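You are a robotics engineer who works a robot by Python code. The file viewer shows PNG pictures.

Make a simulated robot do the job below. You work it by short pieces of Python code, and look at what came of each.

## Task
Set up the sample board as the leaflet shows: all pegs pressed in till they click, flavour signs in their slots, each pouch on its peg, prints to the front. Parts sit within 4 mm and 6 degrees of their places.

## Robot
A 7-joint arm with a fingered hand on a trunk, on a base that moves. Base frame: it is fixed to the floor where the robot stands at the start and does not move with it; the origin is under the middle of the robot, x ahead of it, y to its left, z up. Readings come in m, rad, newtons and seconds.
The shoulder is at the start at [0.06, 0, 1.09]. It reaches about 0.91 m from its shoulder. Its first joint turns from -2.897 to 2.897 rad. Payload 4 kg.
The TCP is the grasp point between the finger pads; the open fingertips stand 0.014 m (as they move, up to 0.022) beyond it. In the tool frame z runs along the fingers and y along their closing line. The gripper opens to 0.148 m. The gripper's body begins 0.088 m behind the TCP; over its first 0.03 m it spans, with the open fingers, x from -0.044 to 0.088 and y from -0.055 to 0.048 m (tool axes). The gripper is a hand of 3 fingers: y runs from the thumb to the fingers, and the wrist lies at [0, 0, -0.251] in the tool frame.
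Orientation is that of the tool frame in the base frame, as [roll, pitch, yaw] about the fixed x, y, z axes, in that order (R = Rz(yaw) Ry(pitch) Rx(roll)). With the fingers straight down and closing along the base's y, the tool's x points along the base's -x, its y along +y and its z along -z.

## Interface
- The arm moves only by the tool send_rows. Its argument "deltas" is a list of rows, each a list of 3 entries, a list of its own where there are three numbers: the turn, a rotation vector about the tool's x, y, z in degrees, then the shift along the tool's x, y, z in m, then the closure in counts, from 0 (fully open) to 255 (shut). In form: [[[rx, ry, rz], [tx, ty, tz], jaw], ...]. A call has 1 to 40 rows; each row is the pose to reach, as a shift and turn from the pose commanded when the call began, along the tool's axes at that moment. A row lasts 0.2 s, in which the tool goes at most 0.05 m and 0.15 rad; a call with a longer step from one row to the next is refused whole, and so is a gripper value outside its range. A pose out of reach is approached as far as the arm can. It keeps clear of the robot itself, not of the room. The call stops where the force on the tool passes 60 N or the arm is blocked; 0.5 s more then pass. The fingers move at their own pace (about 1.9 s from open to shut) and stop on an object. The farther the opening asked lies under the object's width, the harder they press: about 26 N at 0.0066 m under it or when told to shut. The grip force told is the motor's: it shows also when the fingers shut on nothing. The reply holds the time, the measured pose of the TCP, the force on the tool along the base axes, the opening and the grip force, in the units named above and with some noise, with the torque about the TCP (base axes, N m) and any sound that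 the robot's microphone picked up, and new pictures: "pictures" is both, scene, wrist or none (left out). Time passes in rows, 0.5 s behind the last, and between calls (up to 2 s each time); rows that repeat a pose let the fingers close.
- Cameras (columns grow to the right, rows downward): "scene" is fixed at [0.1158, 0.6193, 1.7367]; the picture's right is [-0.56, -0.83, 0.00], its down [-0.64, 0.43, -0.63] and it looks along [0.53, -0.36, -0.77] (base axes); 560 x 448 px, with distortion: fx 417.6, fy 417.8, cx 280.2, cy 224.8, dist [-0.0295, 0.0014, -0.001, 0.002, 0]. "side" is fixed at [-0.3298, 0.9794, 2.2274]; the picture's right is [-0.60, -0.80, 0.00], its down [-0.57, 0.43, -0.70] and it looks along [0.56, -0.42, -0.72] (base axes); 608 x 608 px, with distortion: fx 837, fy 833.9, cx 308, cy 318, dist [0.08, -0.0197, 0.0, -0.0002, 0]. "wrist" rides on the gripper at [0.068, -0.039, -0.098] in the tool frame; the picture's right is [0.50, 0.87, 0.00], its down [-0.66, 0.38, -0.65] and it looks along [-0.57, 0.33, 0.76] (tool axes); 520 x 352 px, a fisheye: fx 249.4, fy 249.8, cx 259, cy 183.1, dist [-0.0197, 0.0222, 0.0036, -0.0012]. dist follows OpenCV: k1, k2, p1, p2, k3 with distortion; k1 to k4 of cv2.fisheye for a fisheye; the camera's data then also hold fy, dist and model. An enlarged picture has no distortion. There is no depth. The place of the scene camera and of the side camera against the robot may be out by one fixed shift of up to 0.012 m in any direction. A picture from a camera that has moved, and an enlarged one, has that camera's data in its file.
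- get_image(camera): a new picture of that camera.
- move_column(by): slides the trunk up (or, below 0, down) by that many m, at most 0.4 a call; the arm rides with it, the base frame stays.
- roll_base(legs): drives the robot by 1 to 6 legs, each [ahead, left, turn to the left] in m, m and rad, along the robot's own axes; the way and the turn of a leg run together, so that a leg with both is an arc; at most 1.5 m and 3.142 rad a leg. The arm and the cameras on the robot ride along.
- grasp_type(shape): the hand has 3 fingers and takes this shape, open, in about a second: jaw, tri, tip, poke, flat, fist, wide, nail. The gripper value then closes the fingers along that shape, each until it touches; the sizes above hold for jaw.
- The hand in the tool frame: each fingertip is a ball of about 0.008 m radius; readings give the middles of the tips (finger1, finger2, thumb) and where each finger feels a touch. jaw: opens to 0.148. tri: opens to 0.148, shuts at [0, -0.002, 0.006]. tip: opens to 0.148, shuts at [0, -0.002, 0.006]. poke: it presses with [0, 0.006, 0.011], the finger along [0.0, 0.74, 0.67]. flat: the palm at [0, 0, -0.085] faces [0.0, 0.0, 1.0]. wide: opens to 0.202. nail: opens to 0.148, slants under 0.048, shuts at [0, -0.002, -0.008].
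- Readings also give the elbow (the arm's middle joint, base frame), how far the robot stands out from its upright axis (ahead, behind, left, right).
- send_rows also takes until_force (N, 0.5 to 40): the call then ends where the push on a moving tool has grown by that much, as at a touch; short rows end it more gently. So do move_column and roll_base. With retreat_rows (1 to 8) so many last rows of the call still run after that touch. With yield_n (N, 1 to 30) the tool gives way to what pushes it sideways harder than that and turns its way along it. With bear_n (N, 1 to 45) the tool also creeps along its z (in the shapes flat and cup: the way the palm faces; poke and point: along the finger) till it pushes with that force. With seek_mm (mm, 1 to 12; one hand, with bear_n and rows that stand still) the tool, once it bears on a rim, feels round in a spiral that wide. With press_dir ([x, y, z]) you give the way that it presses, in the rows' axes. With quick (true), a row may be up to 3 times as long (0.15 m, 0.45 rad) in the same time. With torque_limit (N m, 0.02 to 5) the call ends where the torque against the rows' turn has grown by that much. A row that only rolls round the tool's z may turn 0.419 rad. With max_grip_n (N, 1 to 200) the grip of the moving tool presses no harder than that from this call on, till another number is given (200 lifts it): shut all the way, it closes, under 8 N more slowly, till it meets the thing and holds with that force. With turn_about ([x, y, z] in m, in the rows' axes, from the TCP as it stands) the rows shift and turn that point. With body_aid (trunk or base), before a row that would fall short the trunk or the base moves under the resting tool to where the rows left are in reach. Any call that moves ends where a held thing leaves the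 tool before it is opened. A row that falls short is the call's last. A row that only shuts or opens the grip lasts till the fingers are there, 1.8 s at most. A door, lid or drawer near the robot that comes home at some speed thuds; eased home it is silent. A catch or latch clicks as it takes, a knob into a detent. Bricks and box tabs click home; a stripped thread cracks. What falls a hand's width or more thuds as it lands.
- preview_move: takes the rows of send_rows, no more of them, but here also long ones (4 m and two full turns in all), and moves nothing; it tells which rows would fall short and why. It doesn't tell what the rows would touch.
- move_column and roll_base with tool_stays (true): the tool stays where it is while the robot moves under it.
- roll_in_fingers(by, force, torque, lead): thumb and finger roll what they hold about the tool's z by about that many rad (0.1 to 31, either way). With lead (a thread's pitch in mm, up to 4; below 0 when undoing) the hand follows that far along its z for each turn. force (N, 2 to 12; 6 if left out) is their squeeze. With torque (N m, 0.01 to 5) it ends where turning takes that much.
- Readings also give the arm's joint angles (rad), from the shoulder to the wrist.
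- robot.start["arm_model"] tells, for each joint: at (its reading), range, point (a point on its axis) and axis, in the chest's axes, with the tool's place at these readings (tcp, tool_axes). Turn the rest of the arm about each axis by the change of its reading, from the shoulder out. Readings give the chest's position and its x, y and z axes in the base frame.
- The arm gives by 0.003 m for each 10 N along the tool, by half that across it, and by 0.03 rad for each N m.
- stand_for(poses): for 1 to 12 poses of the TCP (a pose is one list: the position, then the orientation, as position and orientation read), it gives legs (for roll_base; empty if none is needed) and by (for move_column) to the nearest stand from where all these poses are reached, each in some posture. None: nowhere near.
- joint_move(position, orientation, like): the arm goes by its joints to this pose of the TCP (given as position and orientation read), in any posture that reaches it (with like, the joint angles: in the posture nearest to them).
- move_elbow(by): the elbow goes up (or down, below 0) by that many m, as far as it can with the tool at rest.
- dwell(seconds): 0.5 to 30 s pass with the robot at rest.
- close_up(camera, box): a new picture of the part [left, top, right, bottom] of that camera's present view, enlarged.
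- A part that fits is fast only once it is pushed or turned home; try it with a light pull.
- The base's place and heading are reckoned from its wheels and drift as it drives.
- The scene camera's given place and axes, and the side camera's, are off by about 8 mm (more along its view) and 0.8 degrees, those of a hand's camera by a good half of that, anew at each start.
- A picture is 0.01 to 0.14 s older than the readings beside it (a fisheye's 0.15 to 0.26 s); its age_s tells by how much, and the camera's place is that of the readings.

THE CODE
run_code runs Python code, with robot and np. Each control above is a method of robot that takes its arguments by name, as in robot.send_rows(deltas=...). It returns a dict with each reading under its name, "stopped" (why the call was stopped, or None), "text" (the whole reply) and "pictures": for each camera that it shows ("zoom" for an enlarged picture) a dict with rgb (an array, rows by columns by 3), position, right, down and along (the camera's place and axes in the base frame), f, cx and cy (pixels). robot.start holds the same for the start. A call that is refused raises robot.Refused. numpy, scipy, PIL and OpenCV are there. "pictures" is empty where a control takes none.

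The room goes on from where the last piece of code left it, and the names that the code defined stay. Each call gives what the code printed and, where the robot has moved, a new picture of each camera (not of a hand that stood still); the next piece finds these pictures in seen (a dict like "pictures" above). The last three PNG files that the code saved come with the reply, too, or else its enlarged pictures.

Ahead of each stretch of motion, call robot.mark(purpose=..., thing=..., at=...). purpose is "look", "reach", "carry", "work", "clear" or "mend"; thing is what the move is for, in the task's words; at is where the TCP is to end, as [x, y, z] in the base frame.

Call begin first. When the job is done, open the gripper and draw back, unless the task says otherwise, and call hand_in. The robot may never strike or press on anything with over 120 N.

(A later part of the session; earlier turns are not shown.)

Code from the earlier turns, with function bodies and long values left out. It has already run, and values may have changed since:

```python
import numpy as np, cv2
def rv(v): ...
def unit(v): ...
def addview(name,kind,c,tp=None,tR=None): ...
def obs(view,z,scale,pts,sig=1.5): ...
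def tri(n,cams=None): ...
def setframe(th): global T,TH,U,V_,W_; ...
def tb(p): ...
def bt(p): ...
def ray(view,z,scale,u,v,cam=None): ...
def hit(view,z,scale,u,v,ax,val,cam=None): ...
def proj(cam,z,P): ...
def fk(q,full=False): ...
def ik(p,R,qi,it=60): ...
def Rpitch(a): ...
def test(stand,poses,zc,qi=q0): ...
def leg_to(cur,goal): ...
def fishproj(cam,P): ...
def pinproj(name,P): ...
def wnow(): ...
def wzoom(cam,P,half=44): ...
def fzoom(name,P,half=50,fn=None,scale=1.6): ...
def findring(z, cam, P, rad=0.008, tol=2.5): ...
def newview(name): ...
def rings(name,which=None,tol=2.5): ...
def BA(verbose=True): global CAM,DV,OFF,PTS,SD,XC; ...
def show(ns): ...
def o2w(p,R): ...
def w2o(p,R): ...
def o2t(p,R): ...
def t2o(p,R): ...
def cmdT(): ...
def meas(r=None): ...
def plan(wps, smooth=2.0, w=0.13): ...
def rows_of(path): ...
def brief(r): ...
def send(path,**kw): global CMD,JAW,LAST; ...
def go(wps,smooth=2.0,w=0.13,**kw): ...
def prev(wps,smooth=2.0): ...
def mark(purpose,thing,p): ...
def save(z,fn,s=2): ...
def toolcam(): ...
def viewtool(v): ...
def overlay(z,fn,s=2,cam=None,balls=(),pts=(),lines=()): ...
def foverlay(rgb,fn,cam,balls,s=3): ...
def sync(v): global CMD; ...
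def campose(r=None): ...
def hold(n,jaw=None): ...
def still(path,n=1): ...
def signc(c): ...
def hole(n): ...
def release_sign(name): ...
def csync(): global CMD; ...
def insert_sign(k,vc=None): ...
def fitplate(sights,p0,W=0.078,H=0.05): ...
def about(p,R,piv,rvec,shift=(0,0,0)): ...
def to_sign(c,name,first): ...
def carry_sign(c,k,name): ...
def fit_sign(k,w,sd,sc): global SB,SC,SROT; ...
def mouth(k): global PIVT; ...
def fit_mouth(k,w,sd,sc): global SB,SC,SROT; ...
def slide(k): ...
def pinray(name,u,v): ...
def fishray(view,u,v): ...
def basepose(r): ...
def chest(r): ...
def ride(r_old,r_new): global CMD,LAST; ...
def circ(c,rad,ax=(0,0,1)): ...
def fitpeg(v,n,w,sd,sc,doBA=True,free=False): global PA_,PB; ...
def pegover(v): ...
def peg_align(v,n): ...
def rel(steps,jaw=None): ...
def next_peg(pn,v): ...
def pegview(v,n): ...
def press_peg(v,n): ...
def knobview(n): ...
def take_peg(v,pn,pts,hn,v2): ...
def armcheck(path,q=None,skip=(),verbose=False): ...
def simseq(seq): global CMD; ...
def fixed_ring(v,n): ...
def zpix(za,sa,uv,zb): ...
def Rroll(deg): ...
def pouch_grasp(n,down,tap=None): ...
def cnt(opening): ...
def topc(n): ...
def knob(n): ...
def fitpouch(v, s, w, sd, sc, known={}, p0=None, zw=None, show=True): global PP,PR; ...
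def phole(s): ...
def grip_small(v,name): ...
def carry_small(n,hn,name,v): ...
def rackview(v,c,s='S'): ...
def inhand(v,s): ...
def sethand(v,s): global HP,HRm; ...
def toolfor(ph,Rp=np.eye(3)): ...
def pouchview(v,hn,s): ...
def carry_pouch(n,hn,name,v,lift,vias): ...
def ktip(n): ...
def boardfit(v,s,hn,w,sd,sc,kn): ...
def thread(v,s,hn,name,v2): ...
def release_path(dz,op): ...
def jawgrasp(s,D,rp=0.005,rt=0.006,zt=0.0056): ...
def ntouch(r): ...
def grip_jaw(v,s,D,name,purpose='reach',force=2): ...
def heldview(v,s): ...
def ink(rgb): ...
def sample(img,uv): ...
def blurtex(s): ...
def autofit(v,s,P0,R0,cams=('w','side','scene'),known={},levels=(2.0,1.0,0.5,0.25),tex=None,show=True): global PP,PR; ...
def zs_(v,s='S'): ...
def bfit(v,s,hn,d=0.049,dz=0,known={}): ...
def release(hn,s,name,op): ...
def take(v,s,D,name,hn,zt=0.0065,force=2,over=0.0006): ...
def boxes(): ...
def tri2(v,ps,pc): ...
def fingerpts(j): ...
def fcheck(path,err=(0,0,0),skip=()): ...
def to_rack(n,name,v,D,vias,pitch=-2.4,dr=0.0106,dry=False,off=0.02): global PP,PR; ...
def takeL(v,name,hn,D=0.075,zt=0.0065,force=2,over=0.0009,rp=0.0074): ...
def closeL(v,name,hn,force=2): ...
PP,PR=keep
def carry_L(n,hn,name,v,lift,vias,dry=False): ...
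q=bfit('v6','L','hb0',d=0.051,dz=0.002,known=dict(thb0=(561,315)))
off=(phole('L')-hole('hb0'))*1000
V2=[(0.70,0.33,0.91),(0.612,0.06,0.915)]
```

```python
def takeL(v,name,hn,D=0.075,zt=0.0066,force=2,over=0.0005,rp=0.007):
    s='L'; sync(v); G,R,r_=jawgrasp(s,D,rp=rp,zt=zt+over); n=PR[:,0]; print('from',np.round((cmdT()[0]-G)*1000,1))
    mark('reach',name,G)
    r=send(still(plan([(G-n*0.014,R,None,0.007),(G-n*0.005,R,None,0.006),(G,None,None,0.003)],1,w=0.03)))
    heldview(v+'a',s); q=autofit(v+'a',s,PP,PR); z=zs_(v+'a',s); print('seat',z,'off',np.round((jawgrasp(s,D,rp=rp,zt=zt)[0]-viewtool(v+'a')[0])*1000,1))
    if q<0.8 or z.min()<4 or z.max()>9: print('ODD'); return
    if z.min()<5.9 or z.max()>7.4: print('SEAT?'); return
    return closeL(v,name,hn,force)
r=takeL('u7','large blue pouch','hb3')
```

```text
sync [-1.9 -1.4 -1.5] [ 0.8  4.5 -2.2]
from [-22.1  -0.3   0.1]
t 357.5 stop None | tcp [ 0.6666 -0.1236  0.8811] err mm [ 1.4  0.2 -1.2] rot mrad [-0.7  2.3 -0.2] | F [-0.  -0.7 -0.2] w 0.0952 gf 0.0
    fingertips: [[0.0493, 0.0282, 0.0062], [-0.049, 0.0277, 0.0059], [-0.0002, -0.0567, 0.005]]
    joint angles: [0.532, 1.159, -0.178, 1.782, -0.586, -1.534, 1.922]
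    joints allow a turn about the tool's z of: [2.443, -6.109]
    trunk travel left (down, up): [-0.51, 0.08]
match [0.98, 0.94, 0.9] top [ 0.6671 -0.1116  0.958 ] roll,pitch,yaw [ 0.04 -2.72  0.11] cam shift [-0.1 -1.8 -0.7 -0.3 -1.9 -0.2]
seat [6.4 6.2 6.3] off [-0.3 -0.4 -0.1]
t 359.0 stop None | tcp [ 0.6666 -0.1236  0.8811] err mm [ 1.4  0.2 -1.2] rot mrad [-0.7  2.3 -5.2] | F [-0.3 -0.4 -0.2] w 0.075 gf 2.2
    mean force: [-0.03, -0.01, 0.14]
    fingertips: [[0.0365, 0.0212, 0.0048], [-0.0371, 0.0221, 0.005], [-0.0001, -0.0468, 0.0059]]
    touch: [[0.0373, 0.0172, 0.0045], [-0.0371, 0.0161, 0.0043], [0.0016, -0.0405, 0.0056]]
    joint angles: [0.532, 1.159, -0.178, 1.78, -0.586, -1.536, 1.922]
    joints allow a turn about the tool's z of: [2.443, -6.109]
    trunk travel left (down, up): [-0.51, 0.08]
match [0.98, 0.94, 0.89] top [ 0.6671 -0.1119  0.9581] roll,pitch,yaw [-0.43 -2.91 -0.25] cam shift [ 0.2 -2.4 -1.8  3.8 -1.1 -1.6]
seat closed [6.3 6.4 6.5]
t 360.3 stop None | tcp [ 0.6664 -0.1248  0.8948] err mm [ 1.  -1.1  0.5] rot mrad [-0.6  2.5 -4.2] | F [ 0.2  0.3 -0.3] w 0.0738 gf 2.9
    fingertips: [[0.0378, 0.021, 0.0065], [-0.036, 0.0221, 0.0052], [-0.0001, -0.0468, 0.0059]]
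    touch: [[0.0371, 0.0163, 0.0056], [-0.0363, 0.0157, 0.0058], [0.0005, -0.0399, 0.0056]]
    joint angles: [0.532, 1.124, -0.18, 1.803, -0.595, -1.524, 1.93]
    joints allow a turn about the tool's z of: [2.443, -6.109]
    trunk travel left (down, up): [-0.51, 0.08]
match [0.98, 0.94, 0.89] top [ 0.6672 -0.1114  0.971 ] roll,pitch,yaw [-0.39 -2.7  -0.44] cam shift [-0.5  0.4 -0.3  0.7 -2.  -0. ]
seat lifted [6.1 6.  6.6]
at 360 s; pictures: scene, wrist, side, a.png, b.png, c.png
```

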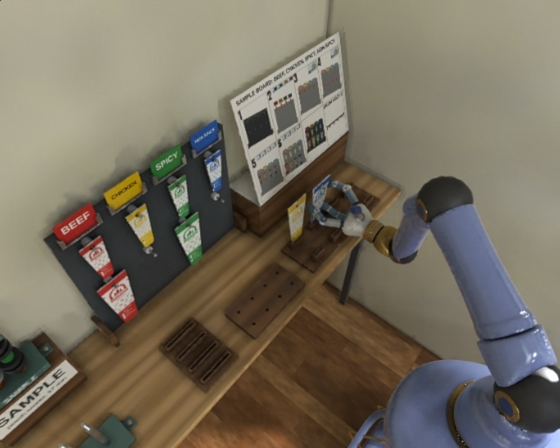

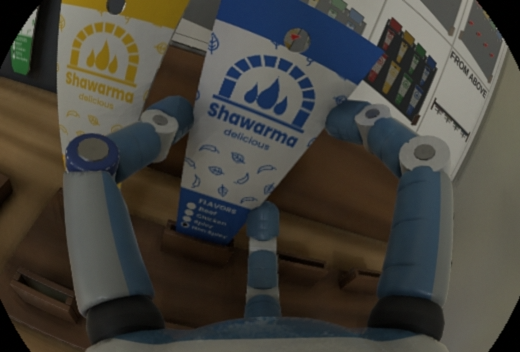

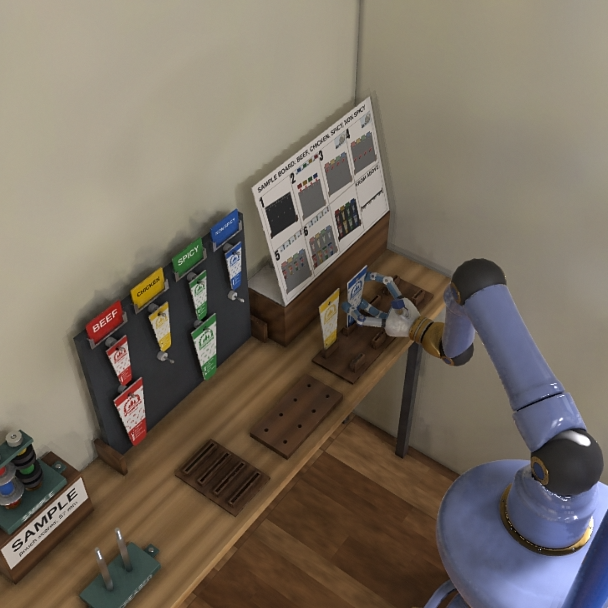

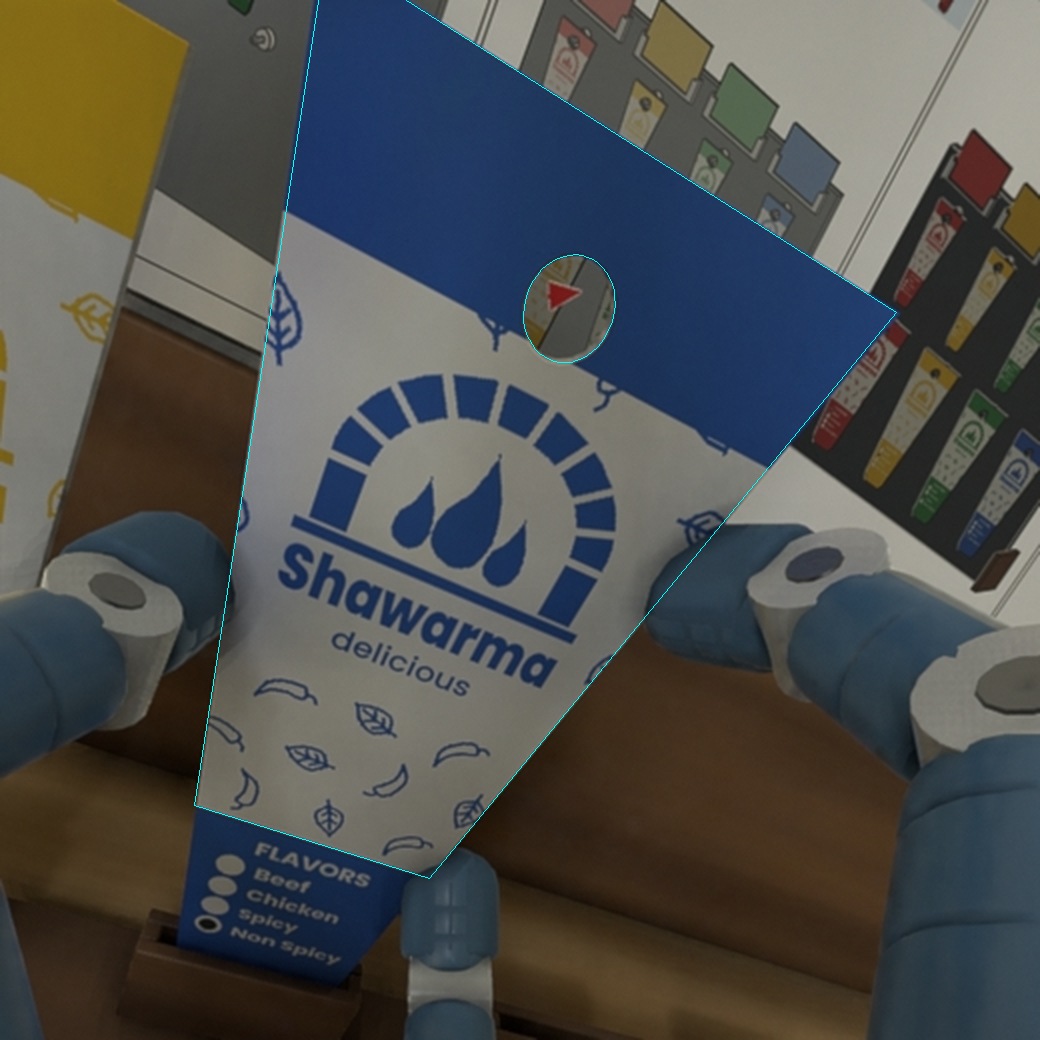

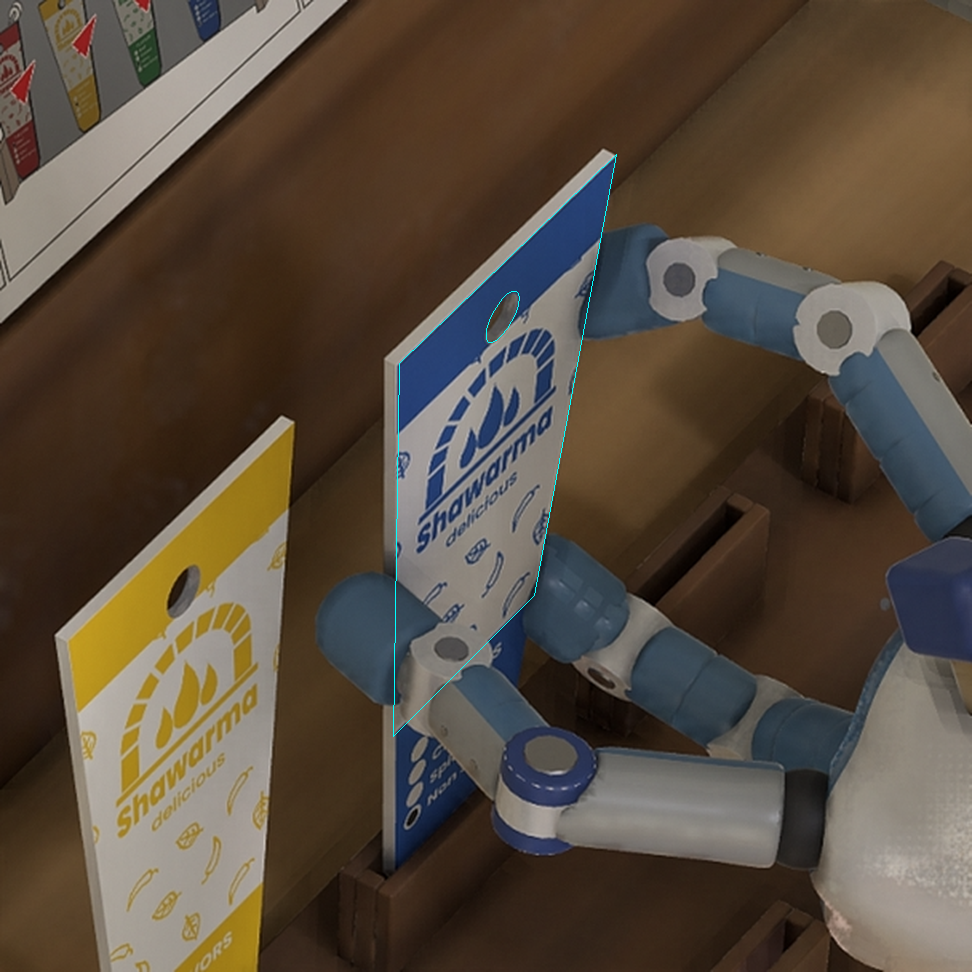

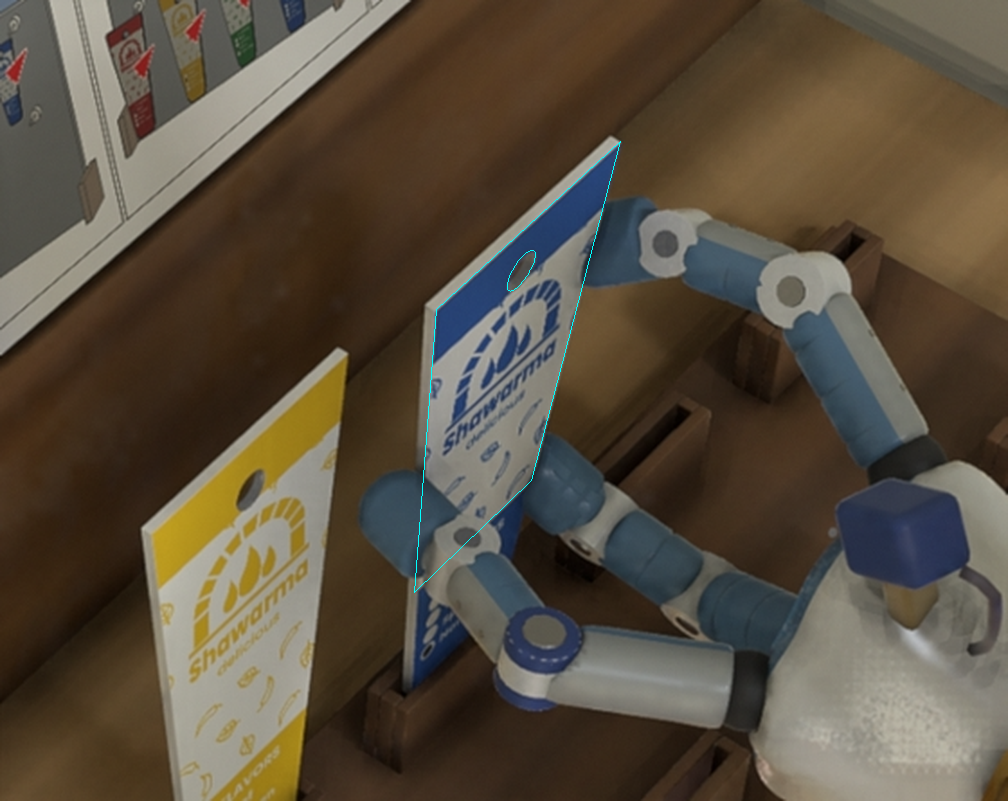

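```python
V=[(0.628,-0.124,0.937),(0.63,0.055,0.937),(0.68,0.092,0.933)]
carry_L('Lb','hb3','large blue pouch','v7',0.017,V,dry=True)
```

```text
ik err 0.0002 q end [ 0.18  1.11  0.06  1.68 -0.17 -1.21  1.68] closest [('leaflet', np.float64(0.013)), ('Ly', np.float64(0.018)), ('holders', np.float64(0.02)), ('wall', np.float64(0.236))]
fingers [('Ly', (0.0085, 0)), ('hSr', (0.0185, 0)), ('leaflet', (0.0221, 19)), ('hSb', (0.027, 0)), ('table', (0.0314, 0))]
[ 0.665 -0.124  0.896] [ 0.665 -0.124  0.899] [ 0.665 -0.124  0.904] [ 0.665 -0.124  0.912] [ 0.66  -0.124  0.922] [ 0.648 -0.121  0.931] [ 0.635 -0.107  0.936] [ 0.628 -0.081  0.937] [ 0.629 -0.049  0.937] [ 0.629 -0.016  0.937] [0.63  0.016 0.937] [0.636 0.045 0.936] [0.653 0.069 0.935] [0.679 0.084 0.931] [0.708 0.09  0.925] [0.738 0.089 0.917] [0.764 0.088 0.91 ] [0.782 0.087 0.905] [0.792 0.087 0.903] [0.797 0.087 0.903] [0.798 0.087 0.903] [0.798 0.087 0.903] 22 every row is in reach
fingertips at the last pose, as now bent (base frame): [[0.753, 0.282, 0.937], [0.749, 0.29, 0.865], [0.732, 0.352, 0.908]]
at 360 s; pictures: scene, wrist, side
```

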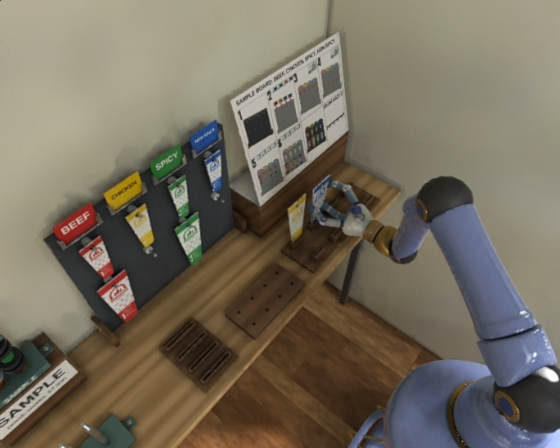

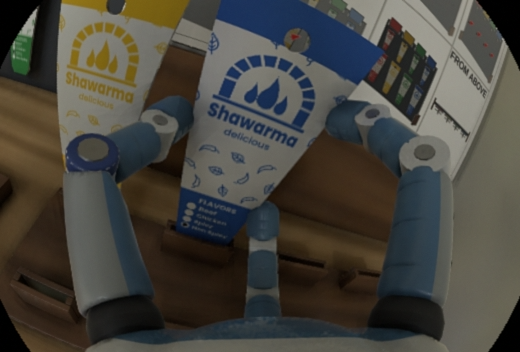

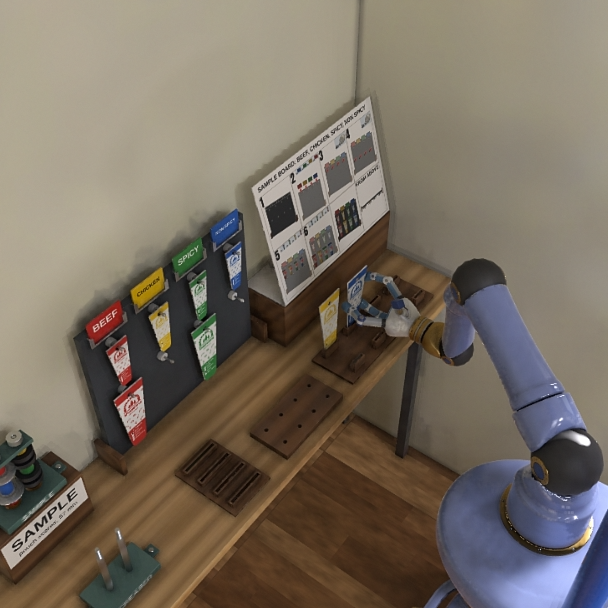

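```python
V=[(0.626,-0.124,0.937),(0.628,0.06,0.937),(0.68,0.098,0.933)]
r=carry_L('Lb','hb3','large blue pouch','v7',0.017,V)
bfit('v7','L','hb3',d=0.049)
```

```text
ik err 0.0002 q end [ 0.18  1.11  0.06  1.68 -0.17 -1.21  1.68] closest [('leaflet', np.float64(0.013)), ('Ly', np.float64(0.018)), ('holders', np.float64(0.02)), ('wall', np.float64(0.236))]
fingers [('Ly', (0.0085, 0)), ('hSr', (0.0185, 0)), ('leaflet', (0.0221, 19)), ('hSb', (0.027, 0)), ('table', (0.0314, 0))]
t 364.8 stop None | tcp [0.7977 0.0874 0.9047] err mm [0.  0.  2.1] rot mrad [0.2 5.4 1.8] | F [ 0.1 -0.7  0.8] w 0.0731 gf 2.2
    fingertips: [[0.0378, 0.021, 0.0065], [-0.0371, 0.0216, 0.0072], [-0.0001, -0.0468, 0.0059]]
    touch: [[0.0369, 0.0166, 0.0059], [-0.0375, 0.0162, 0.0066], [0.0007, -0.0409, 0.006]]
    joint angles: [0.171, 1.101, 0.056, 1.677, -0.168, -1.201, 1.688]
    joints allow a turn about the tool's z of: [2.793, -6.283]
    trunk travel left (down, up): [-0.51, 0.08]
match [0.99, 0.97, 0.97] top [0.802  0.0995 0.979 ] roll,pitch,yaw [ 0.21 -0.8   0.44] cam shift [-0.6 -0.4 -1.9 -0.6 -3.   0. ]
seat [6.1 7.3 6.7] hole from peg foot mm [-52.15   0.82  -1.75]
at 365 s; pictures: scene, wrist, side, a.png, b.png, c.png
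```

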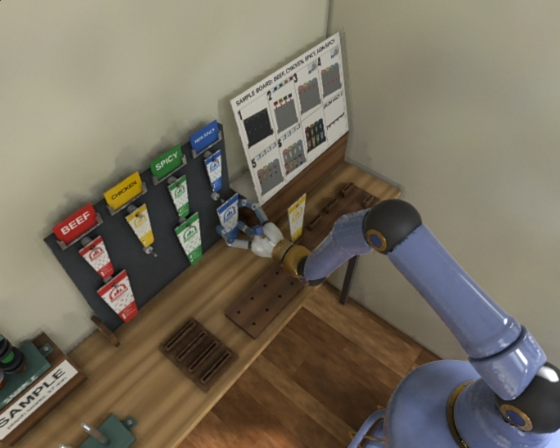

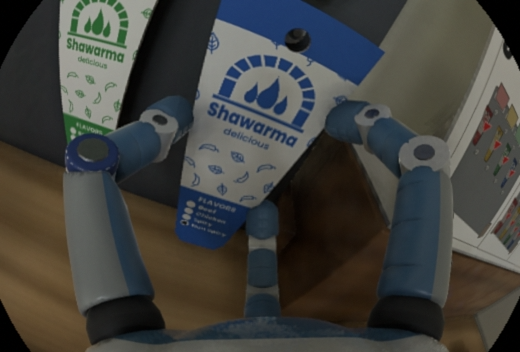

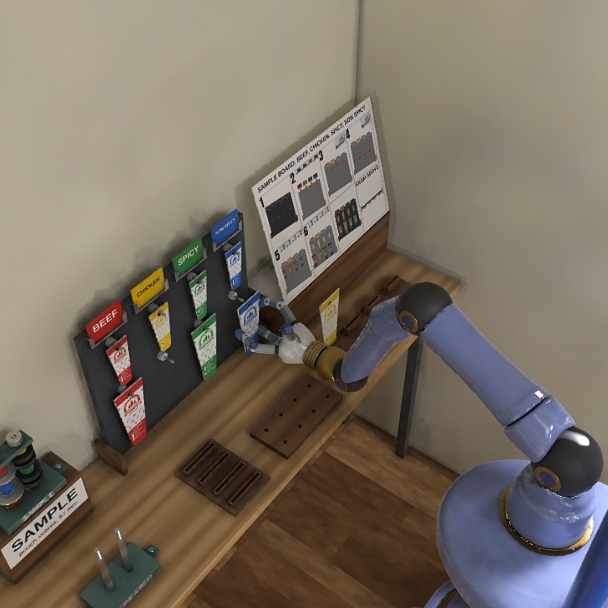

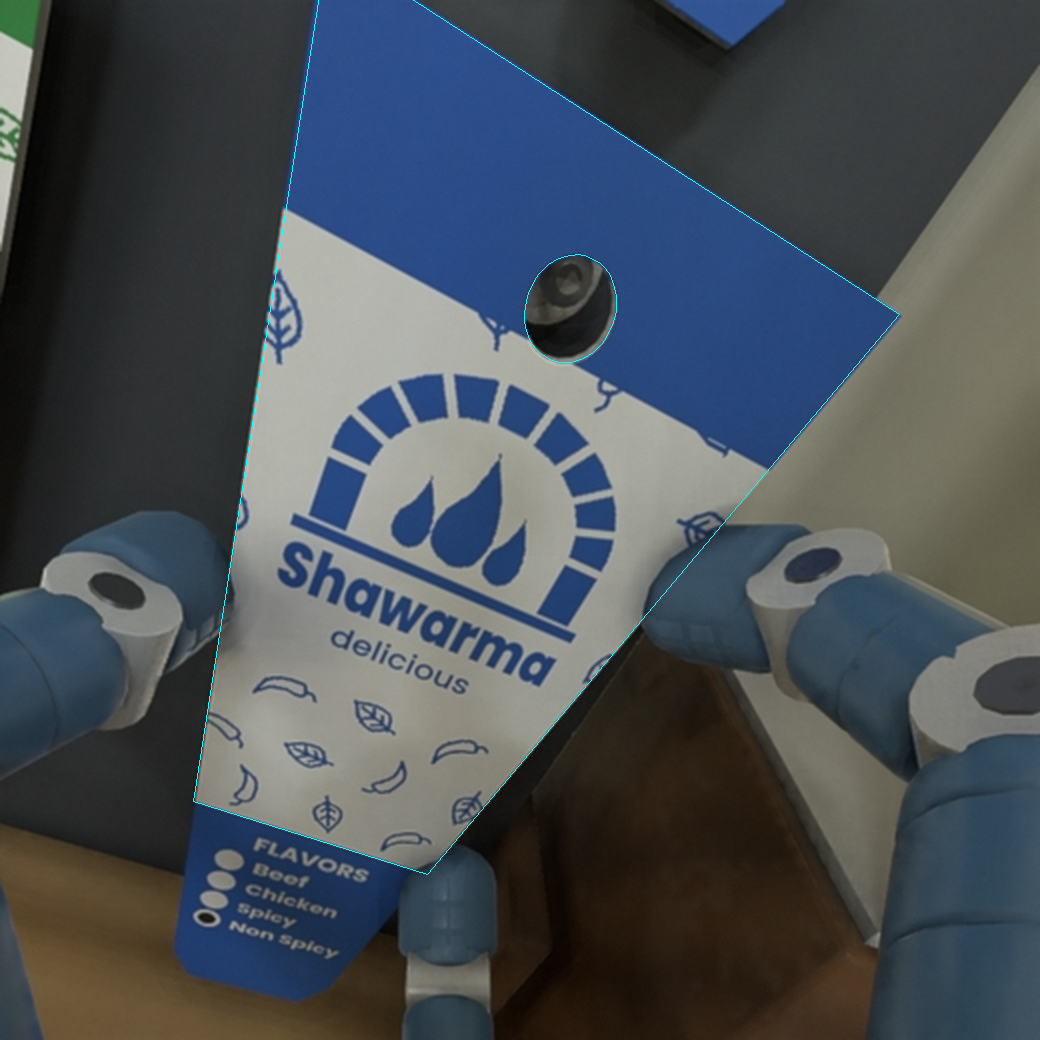

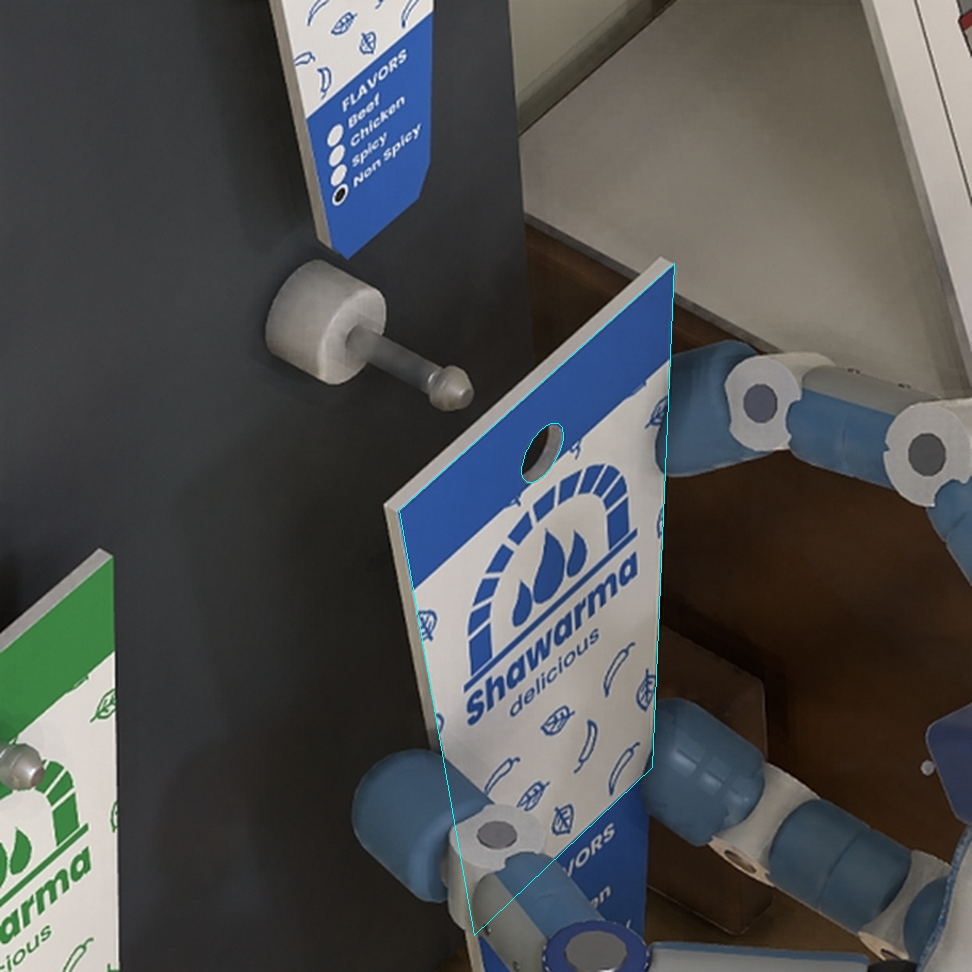

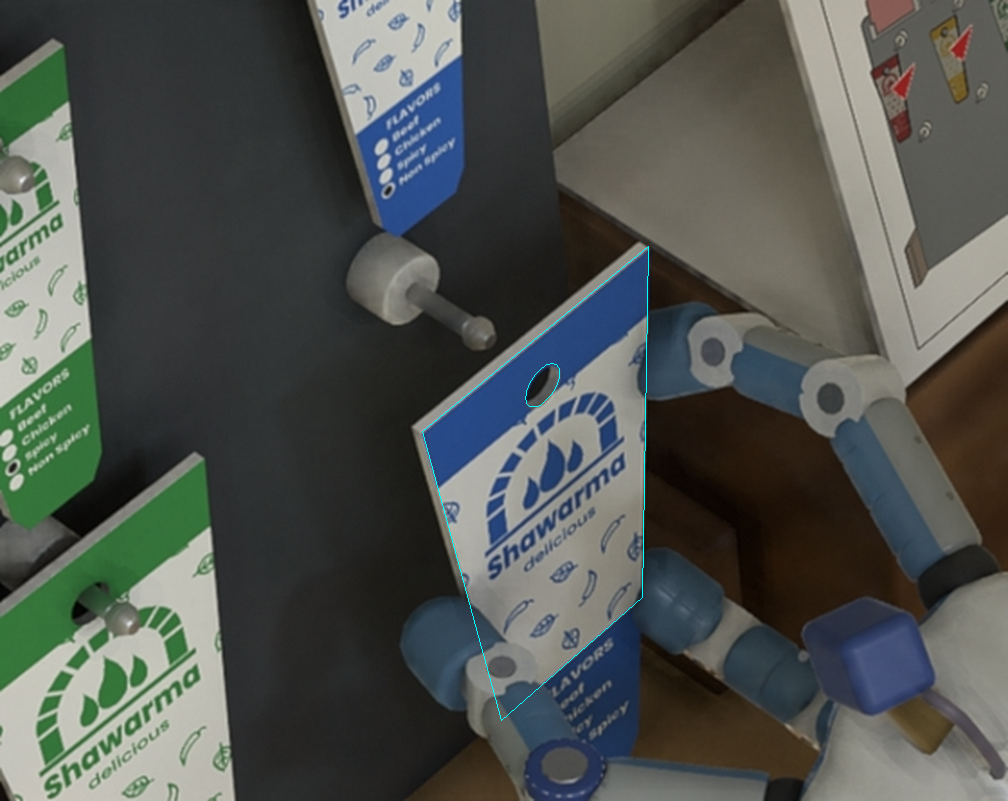

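```python
q=bfit('v7','L','hb3',d=0.052,dz=-0.002,known=dict(thb3=(567,283)))
off=(phole('L')-hole('hb3'))*1000
if q>0.9 and abs(off[1]-0.82)<1 and abs(off[2]+1.75)<1:
    r=thread('v7','L','hb3','large blue pouch','v7b')
    bfit('v7b','L','hb3',d=0.021,dz=-0.002)
```

```text
match [0.99, 0.97, 0.97] top [0.8019 0.0996 0.9792] roll,pitch,yaw [ 0.21 -0.81  0.44] cam shift [-0.7 -0.3 -1.7 -0.6 -3.1  0. ]
seat [6.1 7.3 6.7] hole from peg foot mm [-52.28   0.95  -1.56]
sync [0.2 0.9 0.4] [-1.1  1.4  2.3]
t 367.4 stop None | tcp [0.8292 0.0866 0.9026] err mm [ 1.  -0.6  0.5] rot mrad [ 5.7  2.7 -4.2] | F [-0.6 -0.   0.2] w 0.0731 gf 1.9
    fingertips: [[0.0378, 0.021, 0.0065], [-0.0371, 0.0216, 0.0072], [-0.0001, -0.0468, 0.0059]]
    touch: [[0.0376, 0.0162, 0.0059], [-0.0374, 0.0157, 0.0073], [0.001, -0.0407, 0.0057]]
    joint angles: [0.164, 1.143, 0.063, 1.546, -0.155, -1.098, 1.688]
    joints allow a turn about the tool's z of: [2.967, -6.283]
    trunk travel left (down, up): [-0.51, 0.08]
match [0.99, 0.96, 0.96] top [0.8341 0.0984 0.9779] roll,pitch,yaw [ 0.23 -0.1  -0.09] cam shift [-0.7  1.1  0.6 -0.4 -3.2 -0.1]
seat [6.1 7.3 6.7] hole from peg foot mm [-20.31  -0.22  -2.8 ]
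at 367 s; pictures: scene, wrist, side, a.png, b.png, c.png
```

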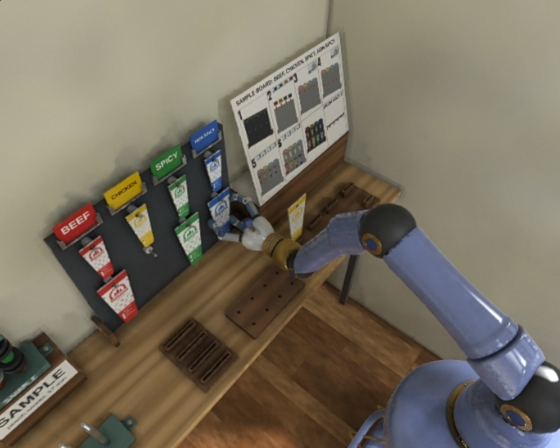

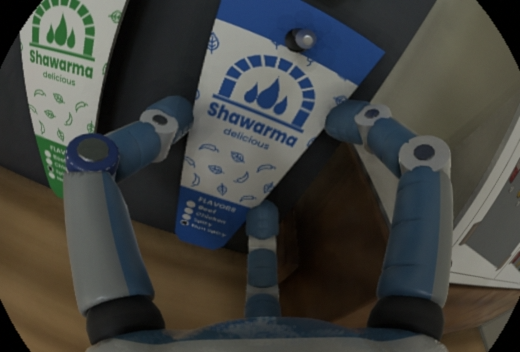

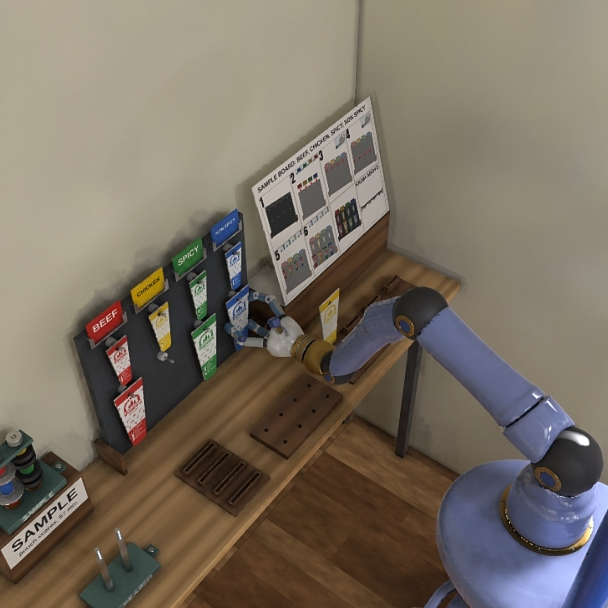

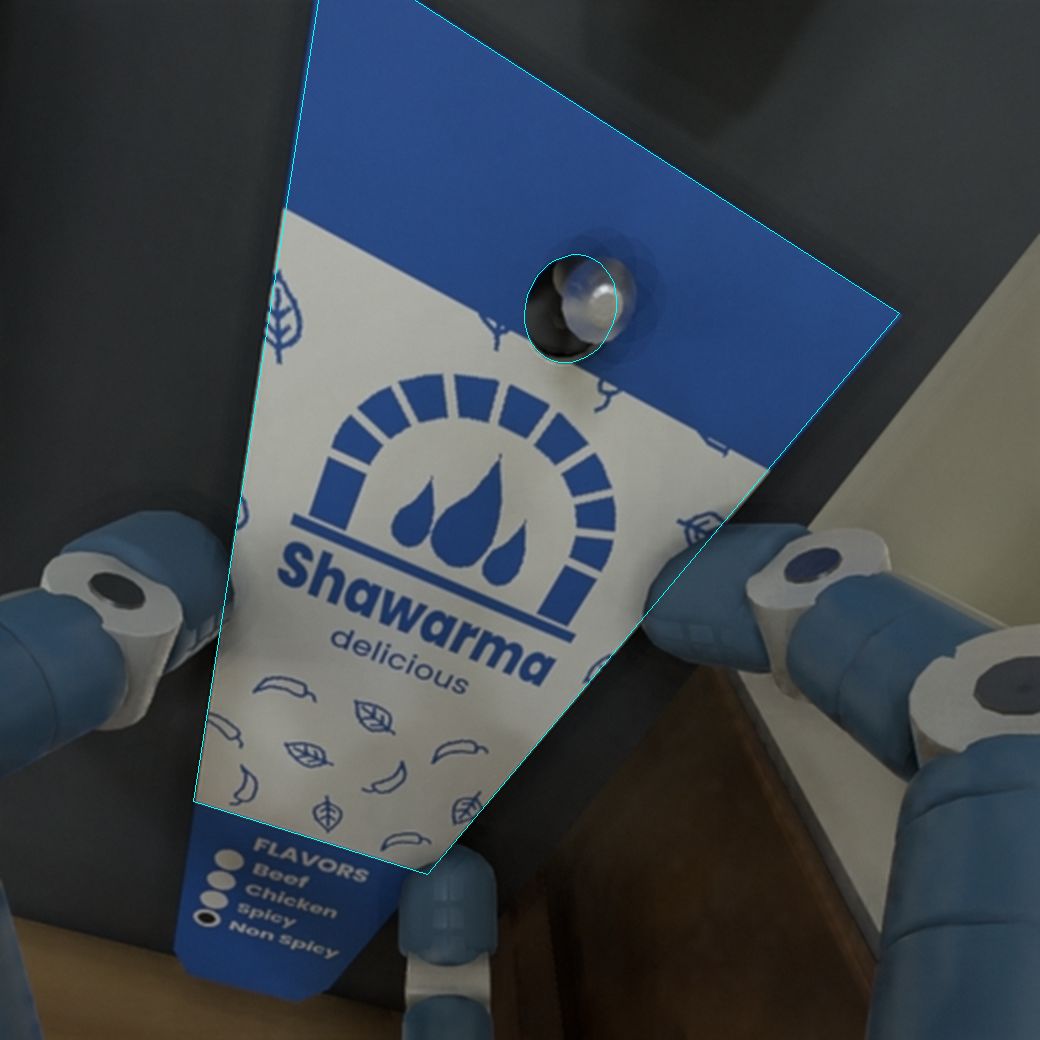

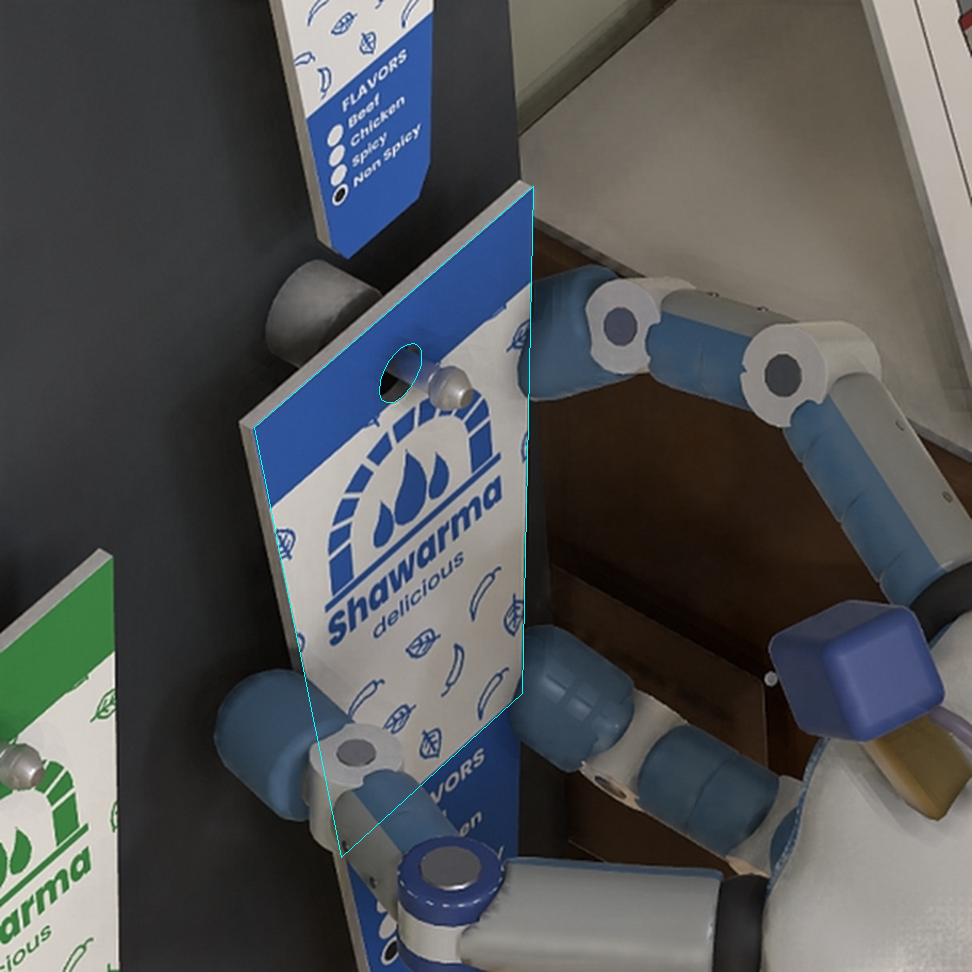

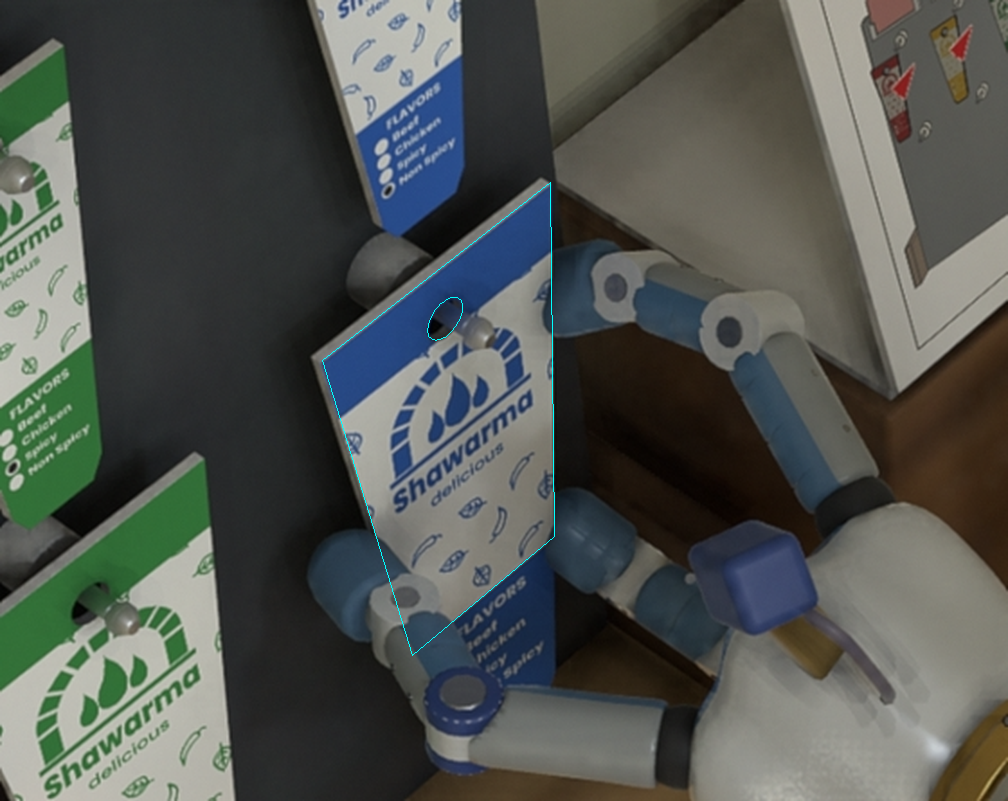

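```python
r=release('hb3','L','large blue pouch',0.094)
pouchview('v7c','hb3','L'); bfit('v7c','L','hb3',d=0.021,dz=-0.003)
def to_rack(n,name,v,D,vias,pitch=-2.4,dr=0.0106,dry=False,off=0.02,side=-0.002):
    global PP,PR
    s=n[0]; P0=topc(n)+[-0.0022,-0.0003,0.0003]; R0=rv([0,np.radians(pitch),0]); keep=PP,PR; PP,PR=P0,R0
    G,R,r_=jawgrasp(s,D,zt=0.0064); nn=PR[:,0]; p,Rc=cmdT(); op=2*(r_+dr-0.008); print('G',G,'opening',op)
    w1=[(p+[-0.002,0.75*side,0],None,None,0.004),(p+[-0.014,side,0],None,None,0.008),(p+[-0.05,0,0],None,None,0.022)]
    wps=w1+[(np.array(q,float),R,cnt(op),0.04) for q in vias]+[(G-nn*0.054+[0,0.018,0.024],R,cnt(op),0.036),(G-nn*0.044+[0,0.001,0.010],R,cnt(op),0.028),(G-nn*(off+0.008)+[0,0,0.002],None,None,0.016),(G-nn*off,None,None,0.005)]
    path=still(plan(wps,2)); t=robot.preview_move(deltas=rows_of(path))['text']; armcheck(path,skip=('table',)); fcheck(path,(-0.003,-0.001,-0.005)); print(len(path))
    if dry:
        for pk,Rk,j in path: print(np.round(o2t(pk,Rk)[0],3),end=' ')
    if 'every row is in reach' not in t or dry: print(t); PP,PR=keep; return
    mark('reach',name,G); r=send(path); heldview(v,s); autofit(v,s,P0,R0); print('seat',zs_(v,s)); return r
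V3=[(0.665,0.098,0.91),(0.622,0.06,0.912)]
to_rack('Ly','large yellow pouch','u8',0.073,V3,pitch=2.6,side=0,dry=True)
```

```text
settle [-0.6873  0.223   0.1018]
t 369.3 stop None | tcp [0.8282 0.0859 0.9026] err mm [ 0.7 -0.3  0.5] rot mrad [ 5.6  3.  -3.2] | F [-0.1 -0.7  0.4] w 0.0925 gf 0.3
    fingertips: [[0.0473, 0.0271, 0.0065], [-0.0476, 0.0271, 0.0057], [0.0, -0.0553, 0.0056]]
    joint angles: [0.166, 1.143, 0.063, 1.545, -0.157, -1.096, 1.689]
    joints allow a turn about the tool's z of: [2.967, -6.283]
    trunk travel left (down, up): [-0.51, 0.08]
match [0.99, 0.96, 0.96] top [0.8336 0.0986 0.9782] roll,pitch,yaw [-0.01 -0.05 -0.51] cam shift [-1.2  0.3 -0.3 -1.  -3.5  0.3]
seat [5.6 6.7 6.6] hole from peg foot mm [-20.75  -0.15  -2.5 ]
G [ 0.6733 -0.0366  0.8852] opening 0.09741431774739297
ik err 0.0002 q end [ 0.4   1.03 -0.13  2.05 -0.47 -1.52  1.8 ] closest [('leaflet', np.float64(0.01)), ('Ly', np.float64(0.015)), ('holders', np.float64(0.016)), ('wall', np.float64(0.323))]
fingers [('hSg', (0.0076, 15)), ('Ly', (0.0134, 14)), ('hSr', (0.0149, 15)), ('table', (0.0154, 15)), ('leaflet', (0.0173, 1))]
17
[0.826 0.086 0.902] [0.821 0.086 0.902] [0.81  0.086 0.902] [0.792 0.086 0.902] [0.763 0.088 0.903] [0.727 0.092 0.906] [0.688 0.094 0.908] [0.654 0.084 0.91 ] [0.63  0.059 0.912] [0.621 0.026 0.912] [ 0.622 -0.007  0.909] [ 0.629 -0.029  0.901] [ 0.64  -0.036  0.892] [ 0.648 -0.037  0.888] [ 0.652 -0.037  0.886] [ 0.653 -0.037  0.886] [ 0.653 -0.037  0.886] every row is in reach
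fingertips at the last pose, as now bent (base frame): [[0.651, 0.117, 0.93], [0.644, 0.125, 0.836], [0.626, 0.2, 0.891]]
at 369 s; pictures: scene, wrist, side, a.png, b.png, c.png
```

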